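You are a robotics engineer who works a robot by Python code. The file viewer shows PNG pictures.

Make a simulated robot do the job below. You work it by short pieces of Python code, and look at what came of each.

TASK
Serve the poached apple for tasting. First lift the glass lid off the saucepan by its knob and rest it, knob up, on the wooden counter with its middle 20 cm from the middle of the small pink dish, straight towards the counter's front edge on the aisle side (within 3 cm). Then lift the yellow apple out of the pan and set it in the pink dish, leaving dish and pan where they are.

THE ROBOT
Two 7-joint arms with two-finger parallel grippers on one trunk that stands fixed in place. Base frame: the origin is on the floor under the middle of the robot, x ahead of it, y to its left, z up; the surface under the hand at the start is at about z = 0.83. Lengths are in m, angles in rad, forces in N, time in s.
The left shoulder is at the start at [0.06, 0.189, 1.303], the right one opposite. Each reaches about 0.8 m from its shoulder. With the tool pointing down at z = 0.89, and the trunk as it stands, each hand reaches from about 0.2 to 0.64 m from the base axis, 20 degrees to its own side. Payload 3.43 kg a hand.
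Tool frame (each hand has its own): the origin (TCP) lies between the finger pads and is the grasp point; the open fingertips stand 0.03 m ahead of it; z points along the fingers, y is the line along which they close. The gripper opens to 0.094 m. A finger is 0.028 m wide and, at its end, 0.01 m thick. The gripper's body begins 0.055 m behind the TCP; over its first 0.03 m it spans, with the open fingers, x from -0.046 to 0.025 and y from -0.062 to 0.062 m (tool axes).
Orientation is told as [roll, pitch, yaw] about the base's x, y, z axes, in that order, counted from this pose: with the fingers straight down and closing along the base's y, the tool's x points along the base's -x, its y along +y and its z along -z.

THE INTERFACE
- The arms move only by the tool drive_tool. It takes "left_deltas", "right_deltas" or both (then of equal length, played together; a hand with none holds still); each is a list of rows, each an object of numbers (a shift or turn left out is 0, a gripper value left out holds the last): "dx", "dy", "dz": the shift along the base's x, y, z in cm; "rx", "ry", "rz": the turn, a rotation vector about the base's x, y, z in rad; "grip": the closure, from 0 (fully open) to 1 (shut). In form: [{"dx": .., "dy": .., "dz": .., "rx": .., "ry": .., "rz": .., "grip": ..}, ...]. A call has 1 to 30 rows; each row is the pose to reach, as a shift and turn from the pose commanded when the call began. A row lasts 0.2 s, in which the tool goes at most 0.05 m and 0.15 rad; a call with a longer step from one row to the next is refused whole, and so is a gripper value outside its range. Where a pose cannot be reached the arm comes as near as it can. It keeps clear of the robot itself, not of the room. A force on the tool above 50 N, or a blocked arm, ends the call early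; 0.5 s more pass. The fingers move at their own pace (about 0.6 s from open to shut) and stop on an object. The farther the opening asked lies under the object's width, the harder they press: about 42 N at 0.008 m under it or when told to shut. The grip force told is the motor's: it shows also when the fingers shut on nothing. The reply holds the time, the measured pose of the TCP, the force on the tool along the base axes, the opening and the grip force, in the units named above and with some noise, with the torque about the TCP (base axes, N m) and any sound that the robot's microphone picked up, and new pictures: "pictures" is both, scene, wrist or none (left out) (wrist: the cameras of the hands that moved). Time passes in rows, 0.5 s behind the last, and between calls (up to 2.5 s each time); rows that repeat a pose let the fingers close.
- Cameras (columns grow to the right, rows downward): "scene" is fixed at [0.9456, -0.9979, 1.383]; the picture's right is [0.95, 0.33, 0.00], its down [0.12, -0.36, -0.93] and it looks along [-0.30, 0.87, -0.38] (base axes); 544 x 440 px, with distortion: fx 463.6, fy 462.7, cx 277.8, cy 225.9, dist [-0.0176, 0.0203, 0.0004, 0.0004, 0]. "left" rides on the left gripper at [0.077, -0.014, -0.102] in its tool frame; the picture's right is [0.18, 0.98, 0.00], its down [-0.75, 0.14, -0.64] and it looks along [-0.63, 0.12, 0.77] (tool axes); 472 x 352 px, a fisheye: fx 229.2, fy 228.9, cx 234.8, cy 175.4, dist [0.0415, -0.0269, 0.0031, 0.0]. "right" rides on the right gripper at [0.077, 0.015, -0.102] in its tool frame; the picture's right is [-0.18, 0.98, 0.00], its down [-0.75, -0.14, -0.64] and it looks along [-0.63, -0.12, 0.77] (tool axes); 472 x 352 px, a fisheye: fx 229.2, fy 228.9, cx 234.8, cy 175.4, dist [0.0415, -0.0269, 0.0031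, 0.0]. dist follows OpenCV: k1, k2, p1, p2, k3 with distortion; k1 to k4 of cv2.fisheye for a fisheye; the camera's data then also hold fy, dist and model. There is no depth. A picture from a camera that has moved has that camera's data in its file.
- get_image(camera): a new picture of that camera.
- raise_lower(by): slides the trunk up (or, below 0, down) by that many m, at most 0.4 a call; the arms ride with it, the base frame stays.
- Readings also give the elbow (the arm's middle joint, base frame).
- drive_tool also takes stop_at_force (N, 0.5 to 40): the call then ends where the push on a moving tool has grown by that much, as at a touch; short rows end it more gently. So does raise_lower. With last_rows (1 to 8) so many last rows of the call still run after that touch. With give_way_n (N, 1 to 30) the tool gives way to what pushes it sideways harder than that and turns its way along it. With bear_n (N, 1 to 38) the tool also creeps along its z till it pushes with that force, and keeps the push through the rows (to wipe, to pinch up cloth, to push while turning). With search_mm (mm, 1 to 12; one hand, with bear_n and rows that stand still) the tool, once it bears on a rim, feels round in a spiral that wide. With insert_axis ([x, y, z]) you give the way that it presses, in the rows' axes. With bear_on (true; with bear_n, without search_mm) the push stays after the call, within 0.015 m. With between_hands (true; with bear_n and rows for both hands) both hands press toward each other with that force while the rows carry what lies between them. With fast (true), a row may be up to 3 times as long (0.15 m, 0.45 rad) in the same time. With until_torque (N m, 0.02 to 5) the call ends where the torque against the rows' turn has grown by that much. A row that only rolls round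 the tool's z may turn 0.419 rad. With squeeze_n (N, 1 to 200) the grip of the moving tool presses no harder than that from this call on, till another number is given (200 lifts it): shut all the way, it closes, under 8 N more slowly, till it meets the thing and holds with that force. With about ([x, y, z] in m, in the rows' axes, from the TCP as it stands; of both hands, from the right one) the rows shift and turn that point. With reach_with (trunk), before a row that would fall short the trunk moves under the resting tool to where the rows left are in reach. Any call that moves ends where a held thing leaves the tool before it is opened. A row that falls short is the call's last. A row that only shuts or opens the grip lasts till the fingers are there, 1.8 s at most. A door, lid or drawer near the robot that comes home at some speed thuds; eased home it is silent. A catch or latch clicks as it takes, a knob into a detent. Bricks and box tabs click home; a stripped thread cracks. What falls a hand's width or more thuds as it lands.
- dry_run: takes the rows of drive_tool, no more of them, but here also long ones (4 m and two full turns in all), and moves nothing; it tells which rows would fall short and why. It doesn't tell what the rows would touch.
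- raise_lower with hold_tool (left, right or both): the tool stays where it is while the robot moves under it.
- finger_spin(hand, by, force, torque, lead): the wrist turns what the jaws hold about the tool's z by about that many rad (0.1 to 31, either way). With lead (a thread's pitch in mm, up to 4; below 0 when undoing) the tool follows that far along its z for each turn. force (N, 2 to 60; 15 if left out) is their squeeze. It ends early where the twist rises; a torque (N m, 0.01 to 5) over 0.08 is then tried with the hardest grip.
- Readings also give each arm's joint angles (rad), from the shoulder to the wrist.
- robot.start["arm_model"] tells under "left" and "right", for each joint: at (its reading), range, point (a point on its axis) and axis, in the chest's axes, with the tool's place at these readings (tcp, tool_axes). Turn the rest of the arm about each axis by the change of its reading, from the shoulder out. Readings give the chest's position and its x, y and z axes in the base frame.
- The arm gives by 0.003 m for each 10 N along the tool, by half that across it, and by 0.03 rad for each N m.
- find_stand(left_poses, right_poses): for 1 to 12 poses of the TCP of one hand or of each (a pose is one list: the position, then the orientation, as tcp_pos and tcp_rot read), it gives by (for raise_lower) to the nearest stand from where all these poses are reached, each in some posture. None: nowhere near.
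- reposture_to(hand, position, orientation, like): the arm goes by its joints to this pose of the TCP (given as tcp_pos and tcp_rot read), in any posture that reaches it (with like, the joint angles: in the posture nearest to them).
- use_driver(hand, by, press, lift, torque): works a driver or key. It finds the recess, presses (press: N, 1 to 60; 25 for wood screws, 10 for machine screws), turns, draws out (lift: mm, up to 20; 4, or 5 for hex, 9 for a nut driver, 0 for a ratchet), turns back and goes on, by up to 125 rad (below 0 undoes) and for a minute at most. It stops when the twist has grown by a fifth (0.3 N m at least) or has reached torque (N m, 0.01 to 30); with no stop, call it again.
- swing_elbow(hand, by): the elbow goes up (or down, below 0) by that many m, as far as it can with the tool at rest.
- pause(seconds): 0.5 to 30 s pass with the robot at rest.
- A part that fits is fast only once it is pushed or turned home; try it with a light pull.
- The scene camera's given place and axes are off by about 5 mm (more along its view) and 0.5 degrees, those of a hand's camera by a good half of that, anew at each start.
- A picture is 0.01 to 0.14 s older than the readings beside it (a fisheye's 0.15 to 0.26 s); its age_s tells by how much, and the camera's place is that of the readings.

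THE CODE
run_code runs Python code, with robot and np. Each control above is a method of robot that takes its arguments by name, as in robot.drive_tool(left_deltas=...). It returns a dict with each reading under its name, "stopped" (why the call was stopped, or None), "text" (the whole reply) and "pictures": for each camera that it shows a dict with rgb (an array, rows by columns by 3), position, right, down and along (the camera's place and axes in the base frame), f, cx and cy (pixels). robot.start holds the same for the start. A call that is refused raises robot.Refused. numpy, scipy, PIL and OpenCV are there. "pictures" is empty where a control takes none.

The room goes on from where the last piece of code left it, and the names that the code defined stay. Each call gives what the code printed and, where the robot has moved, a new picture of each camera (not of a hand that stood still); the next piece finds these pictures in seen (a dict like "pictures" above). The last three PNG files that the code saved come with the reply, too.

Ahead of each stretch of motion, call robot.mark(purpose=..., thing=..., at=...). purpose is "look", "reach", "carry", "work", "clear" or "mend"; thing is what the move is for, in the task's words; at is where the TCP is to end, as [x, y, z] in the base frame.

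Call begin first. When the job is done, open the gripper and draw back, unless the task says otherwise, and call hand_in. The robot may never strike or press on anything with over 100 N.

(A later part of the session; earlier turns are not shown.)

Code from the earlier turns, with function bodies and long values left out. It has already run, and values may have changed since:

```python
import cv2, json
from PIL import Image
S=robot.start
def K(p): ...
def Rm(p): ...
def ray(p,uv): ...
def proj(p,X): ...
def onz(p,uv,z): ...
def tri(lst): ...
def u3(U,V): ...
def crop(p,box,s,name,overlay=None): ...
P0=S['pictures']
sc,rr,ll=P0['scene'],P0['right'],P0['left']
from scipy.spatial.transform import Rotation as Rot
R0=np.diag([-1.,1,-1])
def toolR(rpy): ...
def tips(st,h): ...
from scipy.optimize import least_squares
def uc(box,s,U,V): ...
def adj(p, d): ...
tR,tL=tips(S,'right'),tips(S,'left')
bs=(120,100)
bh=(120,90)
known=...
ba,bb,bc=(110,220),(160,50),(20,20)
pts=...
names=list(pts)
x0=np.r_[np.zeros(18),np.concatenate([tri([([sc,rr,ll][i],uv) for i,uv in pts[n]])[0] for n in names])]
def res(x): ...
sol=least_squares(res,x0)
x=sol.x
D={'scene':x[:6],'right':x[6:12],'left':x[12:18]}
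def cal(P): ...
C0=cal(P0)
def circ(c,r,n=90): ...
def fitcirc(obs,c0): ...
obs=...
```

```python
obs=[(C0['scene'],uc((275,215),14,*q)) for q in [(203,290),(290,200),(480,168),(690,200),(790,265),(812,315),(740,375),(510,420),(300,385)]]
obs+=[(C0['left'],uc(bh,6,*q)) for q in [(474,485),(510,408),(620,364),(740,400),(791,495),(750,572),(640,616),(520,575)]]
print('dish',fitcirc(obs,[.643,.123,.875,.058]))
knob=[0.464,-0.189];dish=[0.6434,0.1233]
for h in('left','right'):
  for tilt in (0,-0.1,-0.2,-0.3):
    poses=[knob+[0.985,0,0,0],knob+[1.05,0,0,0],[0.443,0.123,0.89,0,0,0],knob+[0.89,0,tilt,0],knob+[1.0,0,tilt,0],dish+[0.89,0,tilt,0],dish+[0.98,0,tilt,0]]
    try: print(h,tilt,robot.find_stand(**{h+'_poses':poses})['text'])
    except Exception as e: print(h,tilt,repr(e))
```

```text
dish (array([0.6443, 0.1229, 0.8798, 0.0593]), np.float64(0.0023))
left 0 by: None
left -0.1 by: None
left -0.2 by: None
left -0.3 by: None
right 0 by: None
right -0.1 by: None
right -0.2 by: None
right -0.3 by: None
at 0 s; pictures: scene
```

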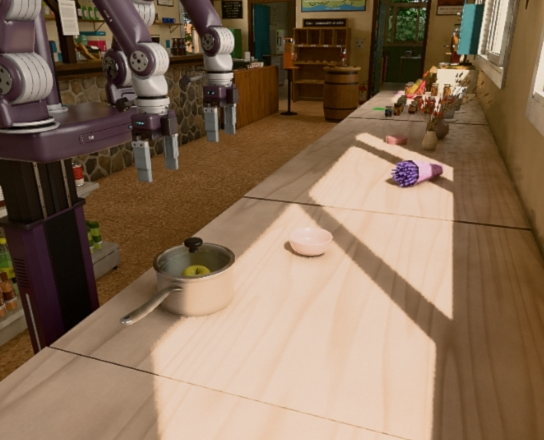

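```python
for h in('left','right'):
  for nm,p in [('knob',knob+[0.985]),('knobhi',knob+[1.05]),('lidspot',[0.443,0.123,0.89]),('apple',knob+[0.89]),('dish',dish+[0.89]),('dishhi',dish+[0.98])]:
    out=[]
    for tilt in (0,-0.1,-0.2,-0.3,-0.45):
        out.append(robot.find_stand(**{h+'_poses':[p+[0,tilt,0]]})['text'])
    print(h,nm,out)
r=robot.dry_run(left_deltas=[dict(dx=24,dy=2.3,dz=-27)]);print(r['text'])
r=robot.dry_run(left_deltas=[dict(dx=6,dy=-28.9,dz=-18)]);print(r['text'])
```

```text
left knob ['by: None', 'by: None', 'by: None', 'by: None', 'by: None']
left knobhi ['by: None', 'by: None', 'by: None', 'by: None', 'by: None']
left lidspot ['by: 0.0', 'by: 0.0', 'by: 0.0', 'by: 0.0', 'by: 0.0']
left apple ['by: None', 'by: None', 'by: None', 'by: None', 'by: None']
left dish ['by: None', 'by: None', 'by: -0.2', 'by: -0.2', 'by: -0.2']
left dishhi ['by: None', 'by: None', 'by: -0.1', 'by: -0.1', 'by: -0.1']
right knob ['by: 0.0', 'by: 0.0', 'by: 0.0', 'by: 0.0', 'by: 0.0']
right knobhi ['by: 0.0', 'by: 0.0', 'by: 0.0', 'by: 0.0', 'by: 0.0']
right lidspot ['by: None', 'by: None', 'by: 0.1', 'by: 0.1', 'by: 0.0']
right apple ['by: 0.0', 'by: 0.0', 'by: 0.0', 'by: 0.0', 'by: 0.0']
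right dish ['by: None', 'by: None', 'by: None', 'by: None', 'by: None']
right dishhi ['by: None', 'by: None', 'by: None', 'by: None', 'by: None']
left hand would fall short: row 1 (row 1: joint 6 at its end (1 is at the shoulder); short by 0.037 m and 0.0 rad; no clear posture reaches the last pose from here; it does with the tool turned by [0.0, -0.524, 0.0] rad about the base axes; with reach_with the robot looks for a place from which the rows are in reach)
left hand would fall short: row 1 (row 1: the arm would meet the other arm; short by 0.091 m and 0.0 rad; no clear posture reaches the last pose from here; it does with the tool turned by [-0.524, 0.0, 0.0] rad about the base axes; with reach_with the robot looks for a place from which the rows are in reach)
at 0 s; pictures: scene
```

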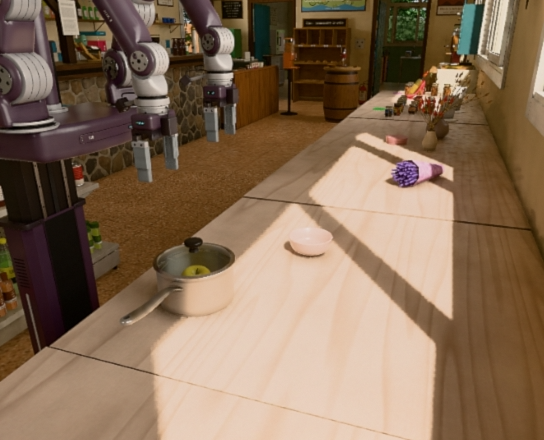

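```python
AM=S['arm_model'];CH=np.array(S['chest position']);CA=np.array(S['chest axes'])
def fk(h,q,dz=0,allp=False):
    m=AM[h];R=np.eye(3);t=np.zeros(3);P=[]
    for i in range(7):
        a=np.array(m['axis'][i]);a=a/np.linalg.norm(a);p=np.array(m['point'][i]);P.append(R@p+t)
        Ri=Rot.from_rotvec(a*(q[i]-m['at'][i])).as_matrix()
        t=R@(p-Ri@p)+t;R=R@Ri
    T=CH+[0,0,dz]+CA.T@(R@np.array(m['tcp'])+t);Rt=CA.T@R@np.array(m['tool_axes']).T
    if allp: return np.array([CH+[0,0,dz]+CA.T@p for p in P]+[T])
    return T,Rt
def ik(h,pos,Rt,dz=0,q0=None,mg=0.03):
    m=AM[h];rg=np.array(m['range']);q0=np.array(m['at'] if q0 is None else q0)
    q0=np.clip(q0,rg[:,0]+mg+1e-4,rg[:,1]-mg-1e-4)
    def f(q):
        T,R=fk(h,q,dz);return np.r_[(T-pos),0.3*Rot.from_matrix(R@Rt.T).as_rotvec(),1e-4*(q-q0)]
    s=least_squares(f,q0,bounds=(rg[:,0]+mg,rg[:,1]-mg));return s.x,np.linalg.norm(s.fun[:6])
print(fk('left',S['left_joint angles']))
Pp=fk('left',S['left_joint angles'],allp=True);print(np.linalg.norm(np.diff(Pp,axis=0),axis=1))
for dz in (0,-0.05,-0.1,-0.15,-0.2):
    for tilt in (0,0.1,0.15,0.2,0.3):
        q,e=ik('left',np.array(dish+[0.89]),toolR([0,-tilt,0]),dz)
        print('dish',dz,tilt,round(e,4),q.round(2))
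a=np.array([0.404,-0.378,0]);a/=np.linalg.norm(a);ax=np.cross(a,[0,0,1])
for dz in (0,-0.05,-0.1,-0.15,-0.2):
    for tilt in (0,0.1,0.2):
      for nm,z in (('apple',0.885),('knob',0.985)):
        q,e=ik('left',np.array(knob+[z]),Rot.from_rotvec(ax*tilt).as_matrix()@toolR([0,0,0]),dz)
        print(nm,dz,tilt,round(e,4),q.round(2))
```

```text
(array([0.40200363, 0.10012588, 1.16898916]), array([[-1.00000167e+00,  5.92253348e-04,  1.51003024e-03],
       [ 5.92358426e-04,  1.00000000e+00, -3.67309896e-04],
       [-1.51022729e-03, -3.66805175e-04, -1.00000162e+00]]))
[0.1000003  0.158838   0.16250044 0.09320842 0.18394788 0.07000014
 0.13500047]
dish 0 0 0.0262 [-0.11  1.83 -0.22  0.54  0.    0.93  0.11]
dish 0 0.1 0.0082 [-0.12  1.89 -0.22  0.42 -0.01  0.93  0.12]
dish 0 0.15 0.0002 [-0.12  1.93 -0.21  0.34 -0.02  0.93  0.13]
dish 0 0.2 0.0 [-0.12  1.74 -0.12  0.63 -0.04  0.69  0.15]
dish 0 0.3 0.0 [-0.13  1.65 -0.11  0.87 -0.09  0.44  0.2 ]
dish -0.05 0 0.0194 [-0.11  1.68 -0.22  0.7   0.    0.93  0.11]
dish -0.05 0.1 0.0 [-0.12  1.7  -0.19  0.62 -0.01  0.91  0.13]
dish -0.05 0.15 0.0 [-0.12  1.61 -0.15  0.77 -0.03  0.76  0.14]
dish -0.05 0.2 0.0 [-0.12  1.57 -0.16  0.9  -0.04  0.64  0.15]
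dish -0.05 0.3 0.0 [-0.13  1.49 -0.12  1.05 -0.09  0.43  0.2 ]
dish -0.1 0 0.0182 [-0.11  1.53 -0.22  0.85  0.    0.93  0.11]
dish -0.1 0.1 0.0 [-0.12  1.51 -0.16  0.81 -0.01  0.89  0.13]
dish -0.1 0.15 0.0 [-0.12  1.47 -0.17  0.94 -0.03  0.76  0.14]
dish -0.1 0.2 0.0 [-0.12  1.4  -0.12  1.01 -0.04  0.66  0.15]
dish -0.1 0.3 0.0 [-0.13  1.35 -0.12  1.17 -0.08  0.45  0.2 ]
dish -0.15 0 0.0219 [-0.11  1.39 -0.22  0.98  0.    0.93  0.11]
dish -0.15 0.1 0.0 [-0.12  1.39 -0.18  0.92 -0.01  0.92  0.13]
dish -0.15 0.15 0.0 [-0.12  1.32 -0.14  1.   -0.02  0.81  0.13]
dish -0.15 0.2 0.0 [-0.12  1.27 -0.09  1.06 -0.04  0.71  0.15]
dish -0.15 0.3 0.0 [-0.13  1.17 -0.01  1.17 -0.08  0.51  0.19]
dish -0.2 0 0.0296 [-0.11  1.25 -0.22  1.09  0.    0.93  0.11]
dish -0.2 0.1 0.0062 [-0.12  1.27 -0.22  1.04 -0.01  0.93  0.12]
dish -0.2 0.15 0.0 [-0.12  1.19 -0.08  1.   -0.02  0.88  0.13]
dish -0.2 0.2 0.0 [-0.12  1.15 -0.06  1.07 -0.03  0.78  0.14]
dish -0.2 0.3 0.0 [-0.13  1.09 -0.07  1.23 -0.07  0.59  0.18]
apple 0 0 0.0027 [-0.75  1.83 -0.22  0.6   0.    0.93  0.75]
knob 0 0 0.0 [-0.75  1.39 -0.03  0.88  0.    0.9   0.75]
apple 0 0.1 0.0 [-0.75  1.63 -0.03  0.76 -0.    0.69  0.75]
knob 0 0.1 0.0 [-0.75  1.29  0.02  1.04 -0.    0.69  0.75]
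apple 0 0.2 0.0 [-0.75  1.54 -0.    0.94 -0.    0.46  0.75]
knob 0 0.2 0.0 [-0.75  1.21  0.08  1.15 -0.    0.5   0.75]
apple -0.05 0 0.0 [-0.75  1.56 -0.05  0.74  0.    0.9   0.75]
knob -0.05 0 0.0008 [-0.75  1.35 -0.22  1.07  0.    0.93  0.75]
apple -0.05 0.1 0.0 [-0.75  1.44  0.01  0.92 -0.    0.67  0.75]
knob -0.05 0.1 0.0 [-0.75  1.2  -0.04  1.14 -0.    0.74  0.75]
apple -0.05 0.2 0.0 [-0.75  1.35  0.07  1.05 -0.    0.47  0.75]
knob -0.05 0.2 0.0 [-0.75  1.14 -0.03  1.28 -0.    0.55  0.75]
apple -0.1 0 0.0 [-0.75  1.39 -0.03  0.88  0.    0.9   0.75]
knob -0.1 0 0.0094 [-0.75  1.21 -0.22  1.19  0.    0.93  0.75]
apple -0.1 0.1 0.0 [-0.75  1.29  0.02  1.04 -0.    0.69  0.75]
knob -0.1 0.1 0.0 [-0.75  1.09 -0.04  1.17 -0.    0.82  0.75]
apple -0.1 0.2 0.0 [-0.75  1.21  0.08  1.15 -0.    0.5   0.75]
knob -0.1 0.2 0.0 [-0.75  1.03 -0.04  1.32 -0.    0.63  0.75]
apple -0.15 0 0.0008 [-0.75  1.35 -0.22  1.07  0.    0.93  0.75]
knob -0.15 0 0.0216 [-0.75  1.09 -0.22  1.28  0.    0.93  0.75]
apple -0.15 0.1 0.0 [-0.75  1.2  -0.04  1.14 -0.    0.74  0.75]
knob -0.15 0.1 0.0 [-0.75  1.01 -0.06  1.18 -0.    0.91  0.75]
apple -0.15 0.2 0.0 [-0.75  1.14 -0.03  1.28 -0.    0.55  0.75]
knob -0.15 0.2 0.0 [-0.75  0.92 -0.    1.29 -0.    0.73  0.75]
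apple -0.2 0 0.0094 [-0.75  1.21 -0.22  1.19  0.    0.93  0.75]
knob -0.2 0 0.0369 [-0.75  0.97 -0.22  1.36  0.    0.93  0.75]
apple -0.2 0.1 0.0 [-0.75  1.09 -0.04  1.17 -0.    0.82  0.75]
knob -0.2 0.1 0.0127 [-0.75  0.97 -0.22  1.32 -0.    0.93  0.75]
apple -0.2 0.2 0.0 [-0.75  1.03 -0.04  1.32 -0.    0.63  0.75]
knob -0.2 0.2 0.0 [-0.75  0.86 -0.04  1.27 -0.    0.85  0.75]
at 0 s; pictures: none, as the robot has not moved
```

```python
from scipy.interpolate import PchipInterpolator
from scipy.ndimage import gaussian_filter1d
def ori(yaw,tilt): return Rot.from_euler('xyz',[0,-tilt,yaw])
cmd={h:[np.array(S[h+'_tcp_pos']),Rot.identity(),0.0] for h in('left','right')}
def path(h,wps,rot=None,grip=None,n=None,v=0.032,blend=0.02,start=None,rspan=(0,1),gspan=(0,1)):
    p0,r0,g0=start or cmd[h]
    W=np.array([p0]+[np.array(w,float) for w in wps]);s=np.r_[0,np.cumsum(np.linalg.norm(np.diff(W,axis=0),axis=1))]
    ss=np.linspace(0,s[-1],400);Q=np.c_[[np.interp(ss,s,W[:,i]) for i in range(3)]].T
    if len(wps)>1:
        k=399;E=np.r_[2*Q[0]-Q[k:0:-1],Q,2*Q[-1]-Q[-2::-1]];Q=gaussian_filter1d(E,blend/(s[-1]/399),axis=0)[k:k+400]
    L=np.r_[0,np.cumsum(np.linalg.norm(np.diff(Q,axis=0),axis=1))]
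    n=n or max(3,int(np.ceil(L[-1]/v*1.3)))
    t=np.linspace(0,1,401);vel=np.minimum(1,np.minimum(t,1-t)/0.25);f=np.cumsum(vel);f=f/f[-1]
    rv=((rot or r0)*r0.inv()).as_rotvec();rows=[]
    for i in range(1,n+1):
        a=np.interp(i/n,t,f);p=np.array([np.interp(a*L[-1],L,Q[:,j]) for j in range(3)]);d=(p-p0)*100
        ar=np.clip((a-rspan[0])/(rspan[1]-rspan[0]),0,1);r=rv*ar
        row=dict(dx=d[0],dy=d[1],dz=d[2],rx=r[0],ry=r[1],rz=r[2])
        if grip is not None: row['grip']=g0+(grip-g0)*np.clip((a-gspan[0])/(gspan[1]-gspan[0]),0,1)
        rows.append({k:float(round(x,4)) for k,x in row.items()})
    return rows
def commit(h,rows):
    r=rows[-1];c=cmd[h]
    g=[x['grip'] for x in rows if 'grip' in x]
    cmd[h]=[c[0]+np.array([r.get(k,0) for k in('dx','dy','dz')])/100,Rot.from_rotvec([r.get(k,0) for k in('rx','ry','rz')])*c[1],g[-1] if g else c[2]]
def go(left=None,right=None,**kw):
    a={}
    if left: a['left_deltas']=left
    if right: a['right_deltas']=right
    r=robot.drive_tool(**a,**kw);print(r['text'])
    if left: commit('left',left)
    if right: commit('right',right)
    if r['stopped']:
        for h,x in(('left',left),('right',right)):
            if x: cmd[h][0]=np.array(r[h+'_tcp_pos'])
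    return r
RL=ori(-0.4,0.1);zt=RL.apply([0,0,-1])
KN=np.array([0.464,-0.1887,0.967]);G=KN-0.0165*zt;H=G-0.055*zt
print(G,H)
rowsL=path('left',[H+[-0.01,0.04,0.035],H],RL,0.25,n=14)
rowsR=path('right',[[0.35,-0.43,1.14]],n=14)
print(robot.dry_run(left_deltas=rowsL,right_deltas=rowsR)['text'])
for r in rowsL: print(r)
def far(h,p,R):
    d=(np.array(p)-cmd[h][0])*100;r=(R*cmd[h][1].inv()).as_rotvec();return dict(dx=d[0],dy=d[1],dz=d[2],rx=r[0],ry=r[1],rz=r[2])
RA=ori(-0.3,0.2)
seq=[far('left',H,RL),far('left',G,RL),far('left',G+[0,0,.06],RL),far('left',[.443,.123,.98],RL),far('left',[.443,.123,.89],RL),far('left',[.443,.123,.98],RL),far('left',[.46,-.189,1.0],RA),far('left',[.464,-.189,.885],RA),far('left',[.464,-.189,1.02],RA),far('left',[.64,.123,.98],RA),far('left',[.64,.123,.885],RA)]
print(robot.dry_run(left_deltas=seq,right_deltas=[rowsR[-1]]*len(seq))['text'])
```

```text
[ 0.46248278 -0.18805853  0.98341757] [ 0.45742538 -0.1859203   1.0381428 ]
every row is in reach
{'dx': 0.0749, 'dy': -0.4154, 'dz': -0.1597, 'rx': -0.0003, 'ry': -0.0014, 'rz': -0.0056, 'grip': 0.0035}
{'dx': 0.2946, 'dy': -1.6329, 'dz': -0.6277, 'rx': -0.0011, 'ry': -0.0055, 'rz': -0.0221, 'grip': 0.0138}
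{'dx': 0.659, 'dy': -3.653, 'dz': -1.4042, 'rx': -0.0025, 'ry': -0.0122, 'rz': -0.0495, 'grip': 0.031}
{'dx': 1.1487, 'dy': -6.368, 'dz': -2.4479, 'rx': -0.0043, 'ry': -0.0213, 'rz': -0.0863, 'grip': 0.054}
{'dx': 1.6553, 'dy': -9.1764, 'dz': -3.5275, 'rx': -0.0062, 'ry': -0.0307, 'rz': -0.1244, 'grip': 0.0778}
{'dx': 2.1619, 'dy': -11.9848, 'dz': -4.6071, 'rx': -0.0081, 'ry': -0.0401, 'rz': -0.1624, 'grip': 0.1016}
{'dx': 2.6685, 'dy': -14.7931, 'dz': -5.6866, 'rx': -0.01, 'ry': -0.0495, 'rz': -0.2005, 'grip': 0.1254}
{'dx': 3.1751, 'dy': -17.6015, 'dz': -6.7662, 'rx': -0.0119, 'ry': -0.0589, 'rz': -0.2386, 'grip': 0.1492}
{'dx': 3.682, 'dy': -20.4089, 'dz': -7.8483, 'rx': -0.0138, 'ry': -0.0683, 'rz': -0.2766, 'grip': 0.173}
{'dx': 4.1958, 'dy': -23.1821, 'dz': -9.0102, 'rx': -0.0157, 'ry': -0.0777, 'rz': -0.3147, 'grip': 0.1968}
{'dx': 4.718, 'dy': -25.6478, 'dz': -10.5036, 'rx': -0.0176, 'ry': -0.0867, 'rz': -0.3513, 'grip': 0.2197}
{'dx': 5.116, 'dy': -27.2994, 'dz': -11.8436, 'rx': -0.0189, 'ry': -0.0934, 'rz': -0.3783, 'grip': 0.2366}
{'dx': 5.3548, 'dy': -28.2602, 'dz': -12.6742, 'rx': -0.0197, 'ry': -0.0974, 'rz': -0.3944, 'grip': 0.2467}
{'dx': 5.4325, 'dy': -28.572, 'dz': -12.9457, 'rx': -0.02, 'ry': -0.0987, 'rz': -0.3997, 'grip': 0.25}
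every row is in reach
at 0 s; pictures: scene
```

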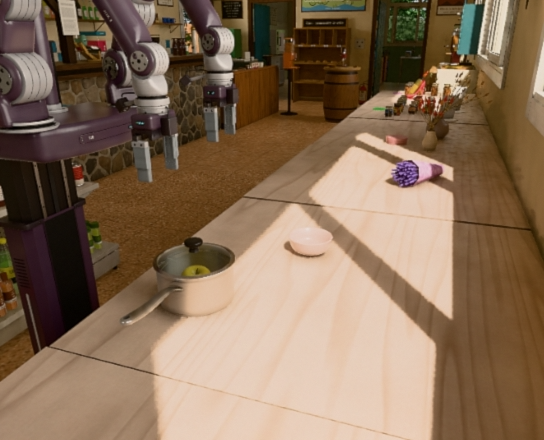

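```python
robot.mark(purpose='reach',thing='knob of the glass lid',at=G.round(4).tolist())
r1=go(rowsL,rowsR)
P1={k:robot.get_image(camera=k)['pictures'][k] for k in('scene','left','right')};C1=cal(P1)
ov=[(circ(KN,0.0203,40),(255,0,0)),(circ([.4635,-.1888,.924],.089),(0,255,0)),(circ([.464,-.1887,.9475],.011,20),(0,255,255)),(tips(r1,'left'),(255,0,255))]
crop(C1['scene'],(130,170,260,320),8,'a.png',ov);crop(C1['left'],(100,20,380,260),5,'b.png',ov);crop(C1['right'],(290,50,450,200),7,'c.png',ov)
```

```text
time_s: 4.3
left_tcp_pos: [0.4541, -0.1847, 1.0381]
left_tcp_rot: [0.002, -0.102, -0.402]
left_wrist_force: [-0.2, 0.6, 0.8]
left_torque: [-0.01, -0.03, -0.02]
left_opening: 0.0711
left_grasp_force: 0.0
left_joint angles: [-0.771, 1.101, 0.068, 1.164, -0.058, 0.714, 0.414]
left_elbow: [0.2771, -0.0191, 1.404]
right_tcp_pos: [0.3489, -0.4319, 1.1399]
right_tcp_rot: [0.003, 0.001, -0.001]
right_wrist_force: [0.7, -0.4, 0.2]
right_torque: [-0.01, -0.03, 0.05]
right_opening: 0.0939
right_grasp_force: 0.1
right_joint angles: [0.695, 0.258, 0.565, 1.658, -0.002, 0.661, -0.693]
right_elbow: [0.196, -0.3053, 1.5388]
left joints allow a turn about the tool's z of: [3.316, -2.443]
right joints allow a turn about the tool's z of: [3.665, -2.269]
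trunk travel left (down, up): [-0.875, 0.115]
chest position: [0.0012, -0.0018, 1.3041]
chest axes: [[1.0, 0.0, -0.0014], [0.0, 1.0, 0.0017], [0.0014, -0.0017, 1.0]]
at 4 s; pictures: scene, right, left, a.png, b.png, c.png
```

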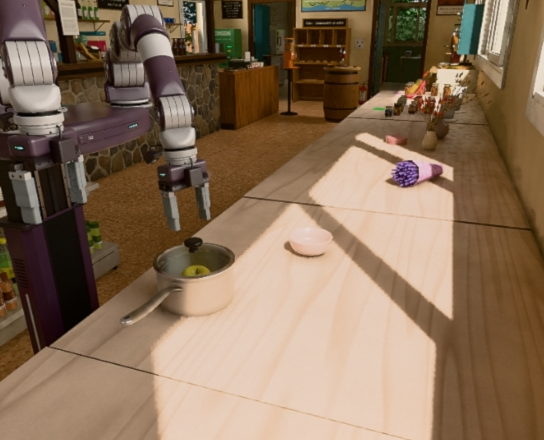

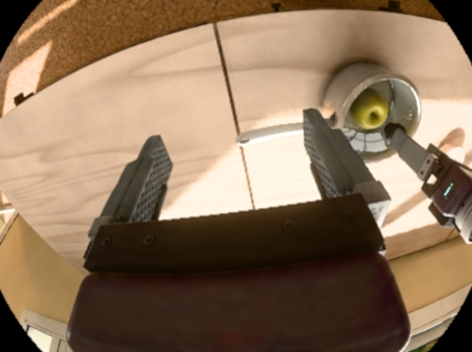

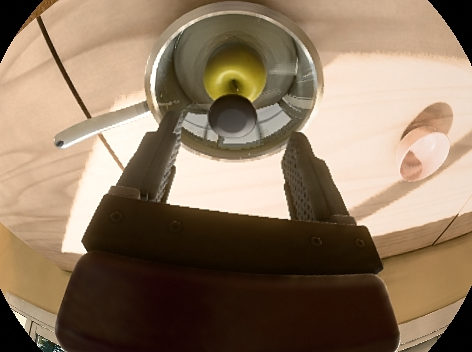

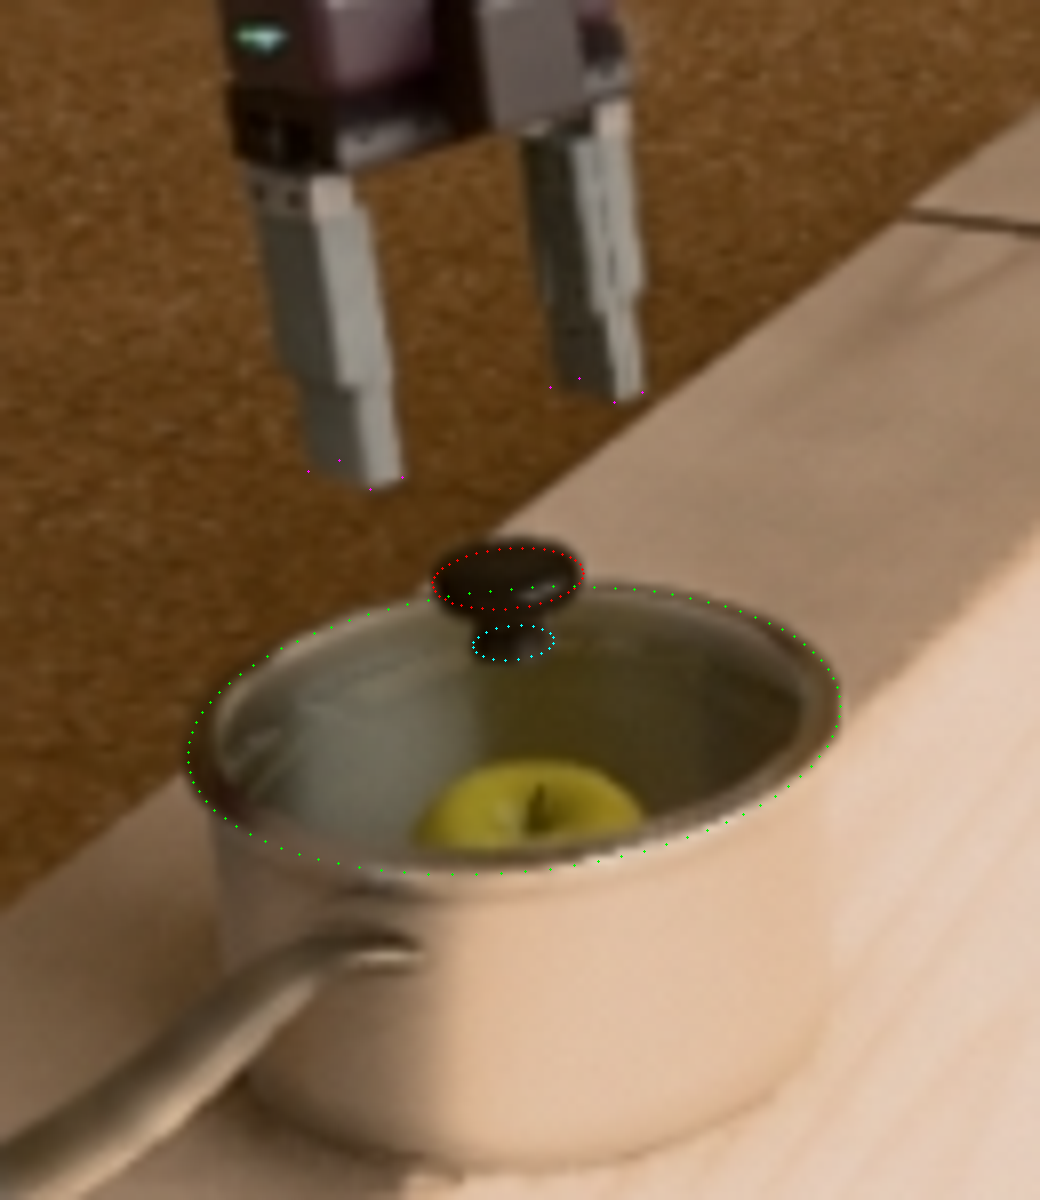

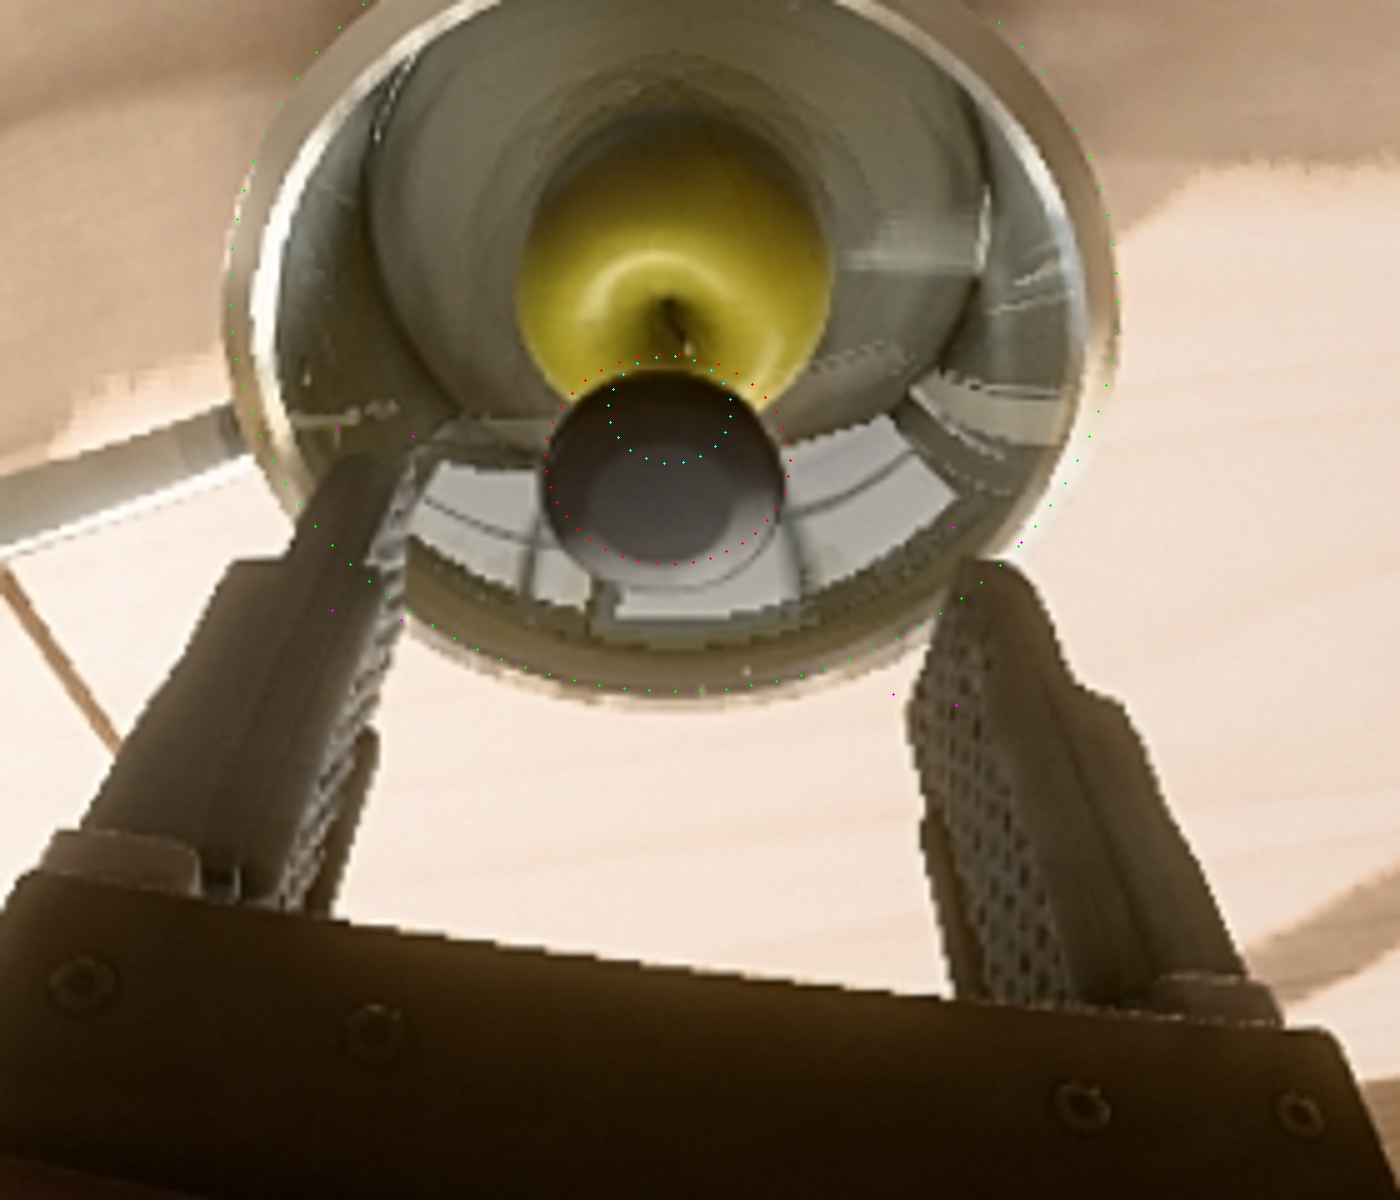

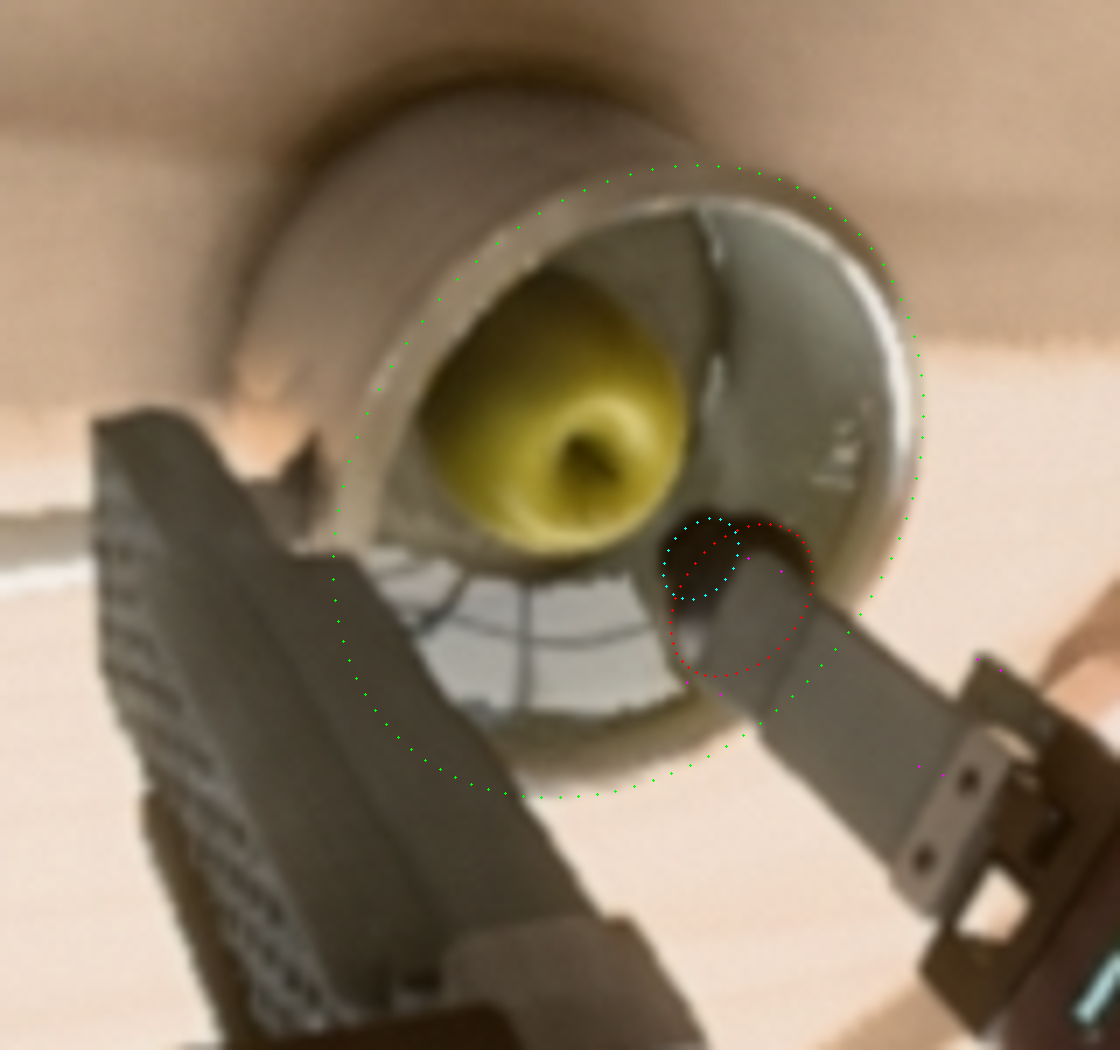

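```python
def mount(p,st,h):
    R=toolR(st[h+'_tcp_rot']);return R.T@(np.array(p['position'])-st[h+'_tcp_pos']),Rm(p)@R
print(mount(ll,S,'left'));print(mount(P1['left'],r1,'left'));print(mount(seen['left'],r1,'left'))
g=robot.get_image(camera='left');print(g.keys());print(g['text'])
print(mount(rr,S,'right'));print(mount(P1['right'],r1,'right'))
```

```text
(array([ 0.07919976, -0.0149    , -0.10027925]), array([[ 0.18349911,  0.9831    , -0.0009835 ],
       [-0.75593972,  0.1406    , -0.63934438],
       [-0.62843139,  0.118     ,  0.76892882]]))
(array([ 0.07717591, -0.01426277, -0.10231868]), array([[ 0.18400515,  0.98287094, -0.00229239],
       [-0.75462399,  0.13990378, -0.64101635],
       [-0.62977169,  0.11972475,  0.76755447]]))
(array([ 0.07717591, -0.01426277, -0.10231868]), array([[ 0.18400515,  0.98287094, -0.00229239],
       [-0.75462399,  0.13990378, -0.64101635],
       [-0.62977169,  0.11972475,  0.76755447]]))
dict_keys(['stopped', 'text', 'taken', 'pictures'])
taken
(array([ 0.07791442,  0.01352311, -0.10090866]), array([[-0.18411822,  0.9829831 ,  0.00199887],
       [-0.75409975, -0.1399037 , -0.64169464],
       [-0.63038647, -0.11953745,  0.76695084]]))
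(array([ 0.07761742,  0.01662549, -0.10097301]), array([[-0.18361572,  0.98308384,  0.00156564],
       [-0.75410115, -0.13982063, -0.64177677],
       [-0.63068457, -0.11897142,  0.76691624]]))
at 4 s; pictures: none, as the robot has not moved
```

```python
Mpos=np.array([0.077,-0.014,-0.102]);MR=mount(P1['left'],r1,'left')[1]
base=dict(P1['left']);base['position']=Mpos;base['right'],base['down'],base['along']=MR
kn=[([ -.014,-.0471,.03],uc(bh,6,266,332)),([.014,-.0471,.03],uc(bh,6,268,121)),([-.014,.0471,.03],uc(bh,6,1050,450)),([.014,.0471,.03],uc(bh,6,1125,269))]
def f(d): return np.r_[d[:3]/.003,(d[3:]-D['left'][3:])/.003,np.concatenate([(proj(adj(base,d),np.array(X))[0]-uv)/1.0 for X,uv in kn])]
s=least_squares(f,np.zeros(6));print(s.x.round(4),s.fun.round(1));LT=adj(base,s.x)
def lcam(p,T,Rw):
    R=Rw.as_matrix()@R0;q=dict(LT);q['rgb']=p['rgb'];q['position']=T+R@LT['position'];q['right'],q['down'],q['along']=Rm(LT)@R.T;return q
c=lcam(P1['left'],cmd['left'][0],cmd['left'][1])
obs=[(c,uc((100,20),5,*q)) for q in [(540,480),(785,485),(662,368),(662,590),(575,400),(755,405),(575,560),(750,562)]]
for z in (0.964,0.967,0.970):
    pp=np.array([onz(p,uv,z) for p,uv in obs]);s=least_squares(lambda v:np.hypot(*(pp[:,:2]-v[:2]).T)-v[2],[.46,-.19,.02]);print(z,s.x.round(4))
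print(cmd['left'][0])
print('dish',onz(c,(423,155),0.878))
```

```text
[-0.0003 -0.0009  0.0007 -0.005  -0.0006 -0.0005] [-0.1 -0.3  0.2 -0.1 -0.  -0.2  0.1  1.   0.4 -0.5 -0.8  0.9  0.2 -1.3]
0.964 [ 0.4694 -0.1919  0.0215]
0.967 [ 0.4677 -0.1914  0.0211]
0.97 [ 0.4659 -0.191   0.0207]
[ 0.457425 -0.18592   1.038143]
dish [0.63986387 0.11270506 0.878     ]
at 4 s; pictures: none, as the robot has not moved
```

```python
G2=G+[0.003,-0.002,0]
rows=path('left',[G2],n=5)
rows+= [dict(rows[-1]),dict(rows[-1],grip=1.0),dict(rows[-1],grip=1.0)]
r2=go(rows,squeeze_n=30)
P2={k:robot.get_image(camera=k)['pictures'][k] for k in('scene','left')}
crop(adj(P2['scene'],D['scene']),(130,170,260,320),8,'a.png');crop(P2['left'],(100,20,380,260),4,'b.png')
```

```text
time_s: 7.3
left_tcp_pos: [0.4625, -0.1881, 0.9834]
left_tcp_rot: [-0.002, -0.1, -0.4]
left_wrist_force: [0.4, -0.7, 1.0]
left_mean force: [0.32, -0.2, 0.17]
left_torque: [-0.14, 0.04, 0.0]
left_opening: 0.04
left_grasp_force: 27.5
left_joint angles: [-0.766, 1.264, 0.065, 1.026, -0.052, 0.691, 0.403]
left_elbow: [0.2848, -0.0297, 1.3555]
right_tcp_pos: [0.3491, -0.4319, 1.1397]
right_tcp_rot: [0.003, 0.001, -0.001]
right_wrist_force: [0.1, -0.5, -0.3]
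right_mean force: [-0.11, 0.04, -0.06]
right_torque: [0.01, -0.01, 0.01]
right_opening: 0.0939
right_grasp_force: 0.0
right_joint angles: [0.696, 0.258, 0.565, 1.658, -0.002, 0.66, -0.695]
right_elbow: [0.1993, -0.3035, 1.54]
left joints allow a turn about the tool's z of: [3.316, -2.443]
trunk travel left (down, up): [-0.875, 0.115]
chest position: [0.0015, -0.002, 1.3041]
chest axes: [[1.0, 0.0, -0.0017], [0.0, 1.0, 0.0019], [0.0017, -0.0019, 1.0]]
at 7 s; pictures: scene, left, a.png, b.png
```

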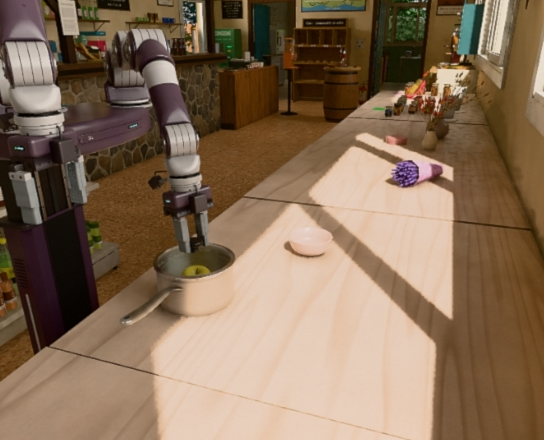

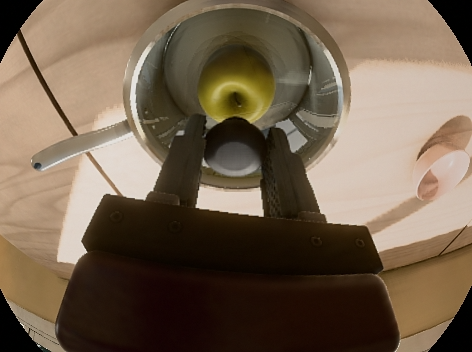

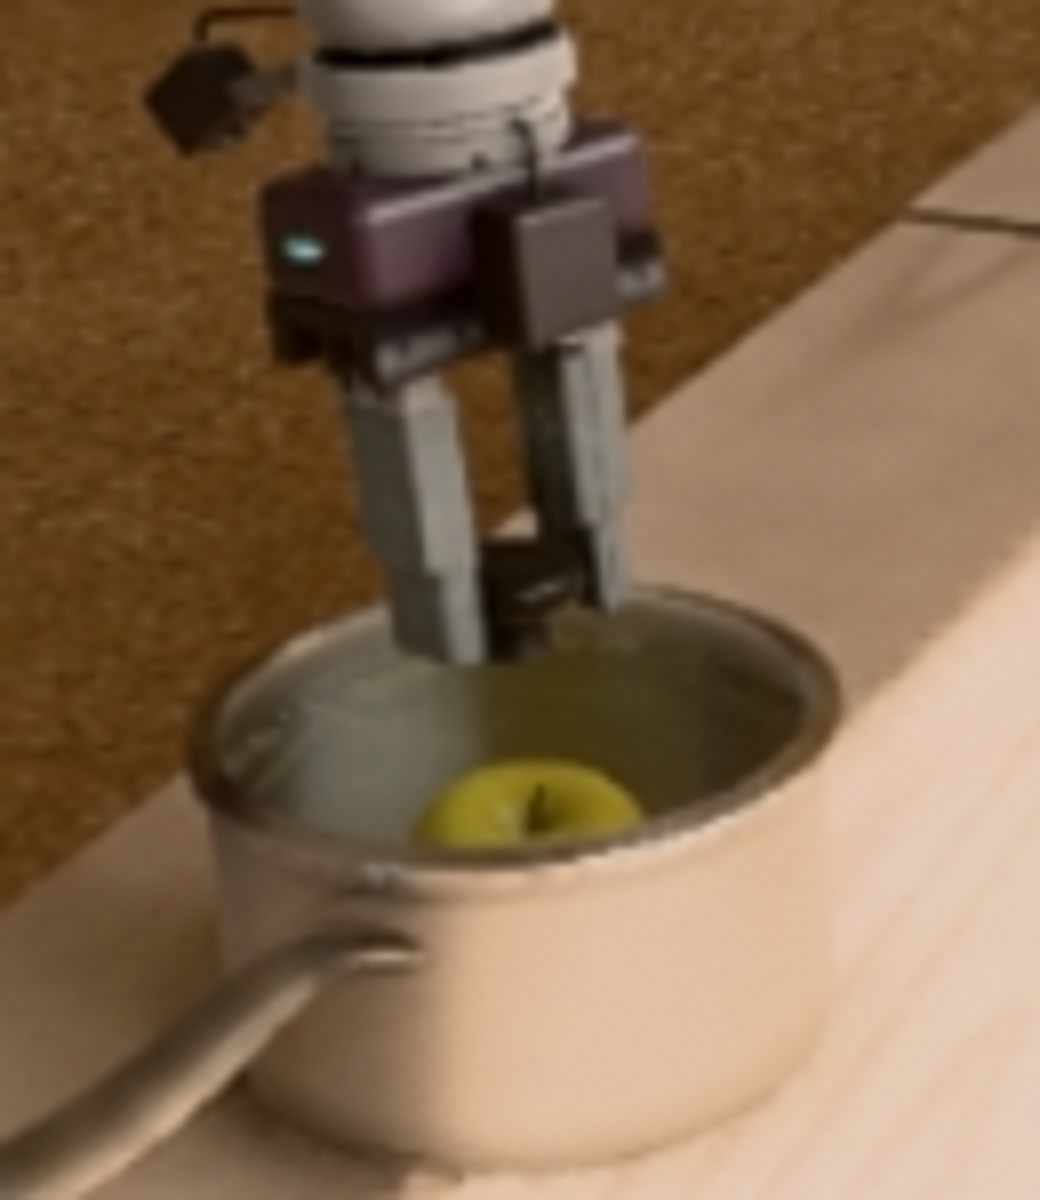

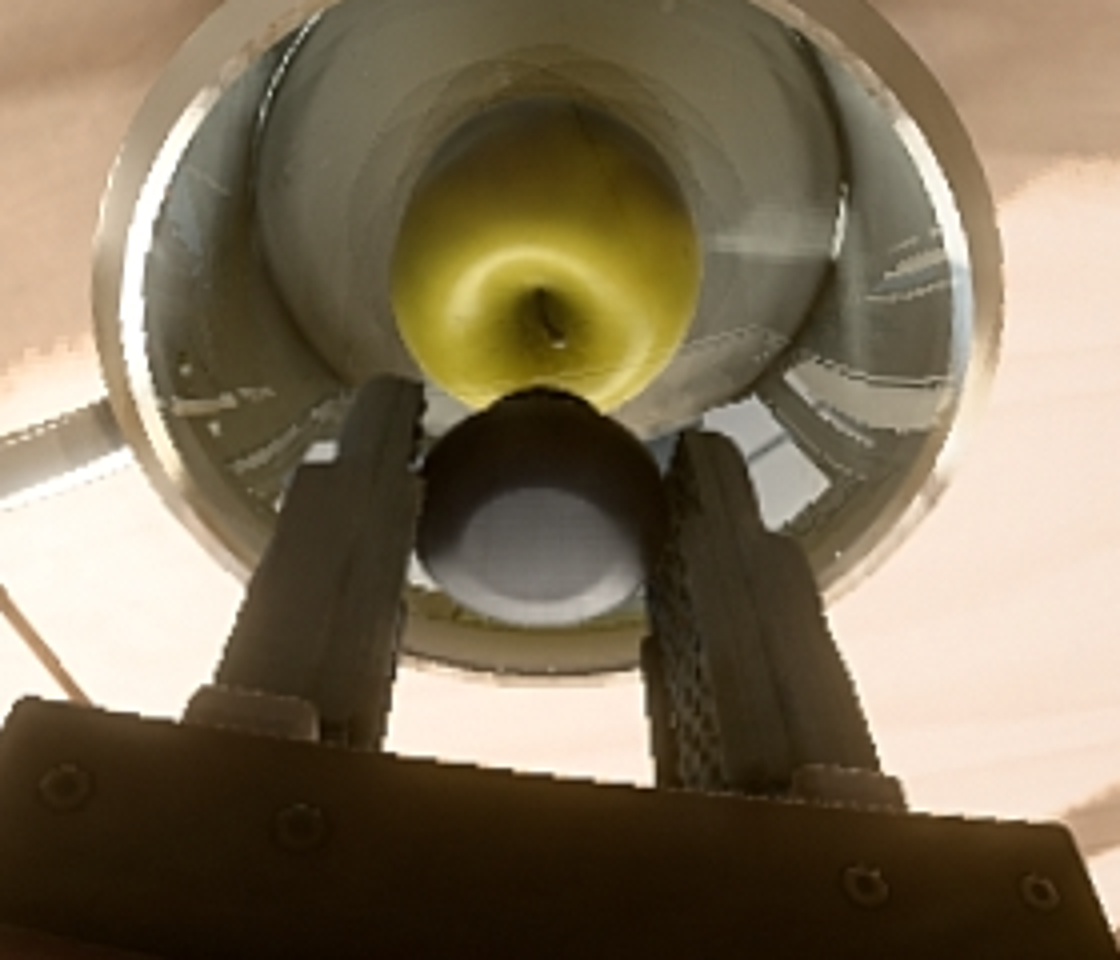

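```python
Lp=np.array([0.4445,0.122,0.93])
rows=path('left',[G2+[0,0,0.06],[0.452,0.03,1.03],[Lp[0],Lp[1],0.985],Lp],v=0.03,blend=0.015)
print(len(rows));print(robot.dry_run(left_deltas=rows)['text'])
print(np.array([[r['dx'],r['dy'],r['dz']] for r in rows]).round(1).tolist())
robot.mark(purpose='carry',thing='glass lid',at=[0.442,0.123,0.895])
r3=go(rows)
P3={k:robot.get_image(camera=k)['pictures'][k] for k in('scene','left','right')};C3=cal(P3)
crop(C3['scene'],(140,170,350,320),6,'a.png',[(circ([.443,.123,.83],.089),(0,255,0))])
Image.fromarray(P3['left']['rgb']).resize((1416,1056),Image.BICUBIC).save('b.png');crop(C3['right'],(290,30,472,200),7,'c.png')
```

```text
19
every row is in reach
[[-0.0, 0.0, 0.3], [-0.0, 0.0, 1.3], [-0.0, 0.0, 2.9], [-0.0, 0.3, 5.0], [-0.2, 2.9, 5.8], [-0.4, 5.8, 5.6], [-0.5, 8.8, 5.5], [-0.7, 11.7, 5.3], [-0.9, 14.7, 5.1], [-1.1, 17.6, 4.9], [-1.3, 20.6, 4.7], [-1.5, 23.4, 3.9], [-1.7, 26.1, 2.7], [-1.9, 28.8, 1.3], [-2.1, 30.8, -0.5], [-2.1, 31.2, -2.6], [-2.1, 31.2, -4.1], [-2.1, 31.2, -5.0], [-2.1, 31.2, -5.3]]
time_s: 11.6
left_tcp_pos: [0.443, 0.1232, 0.9299]
left_tcp_rot: [0.0, -0.098, -0.4]
left_wrist_force: [-0.3, -0.4, -3.0]
left_torque: [0.03, -0.01, 0.01]
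left_opening: 0.04
left_grasp_force: 28.0
left_joint angles: [-0.155, 0.88, 0.534, 1.552, 0.304, 0.084, -0.548]
left_elbow: [0.3424, 0.1431, 1.3925]
right_tcp_pos: [0.3491, -0.4318, 1.1398]
right_tcp_rot: [0.003, 0.001, -0.001]
right_wrist_force: [0.3, -0.1, -0.7]
right_torque: [-0.02, 0.0, 0.01]
right_opening: 0.0939
right_grasp_force: 0.0
right_joint angles: [0.698, 0.26, 0.565, 1.656, 0.0, 0.661, -0.698]
right_elbow: [0.1981, -0.3067, 1.5375]
left joints allow a turn about the tool's z of: [2.618, -5.061]
trunk travel left (down, up): [-0.875, 0.115]
chest position: [0.0016, -0.0015, 1.3032]
chest axes: [[1.0, 0.0, -0.0019], [0.0, 1.0, 0.0009], [0.0019, -0.0009, 1.0]]
at 12 s; pictures: scene, left, a.png, b.png, c.png
```

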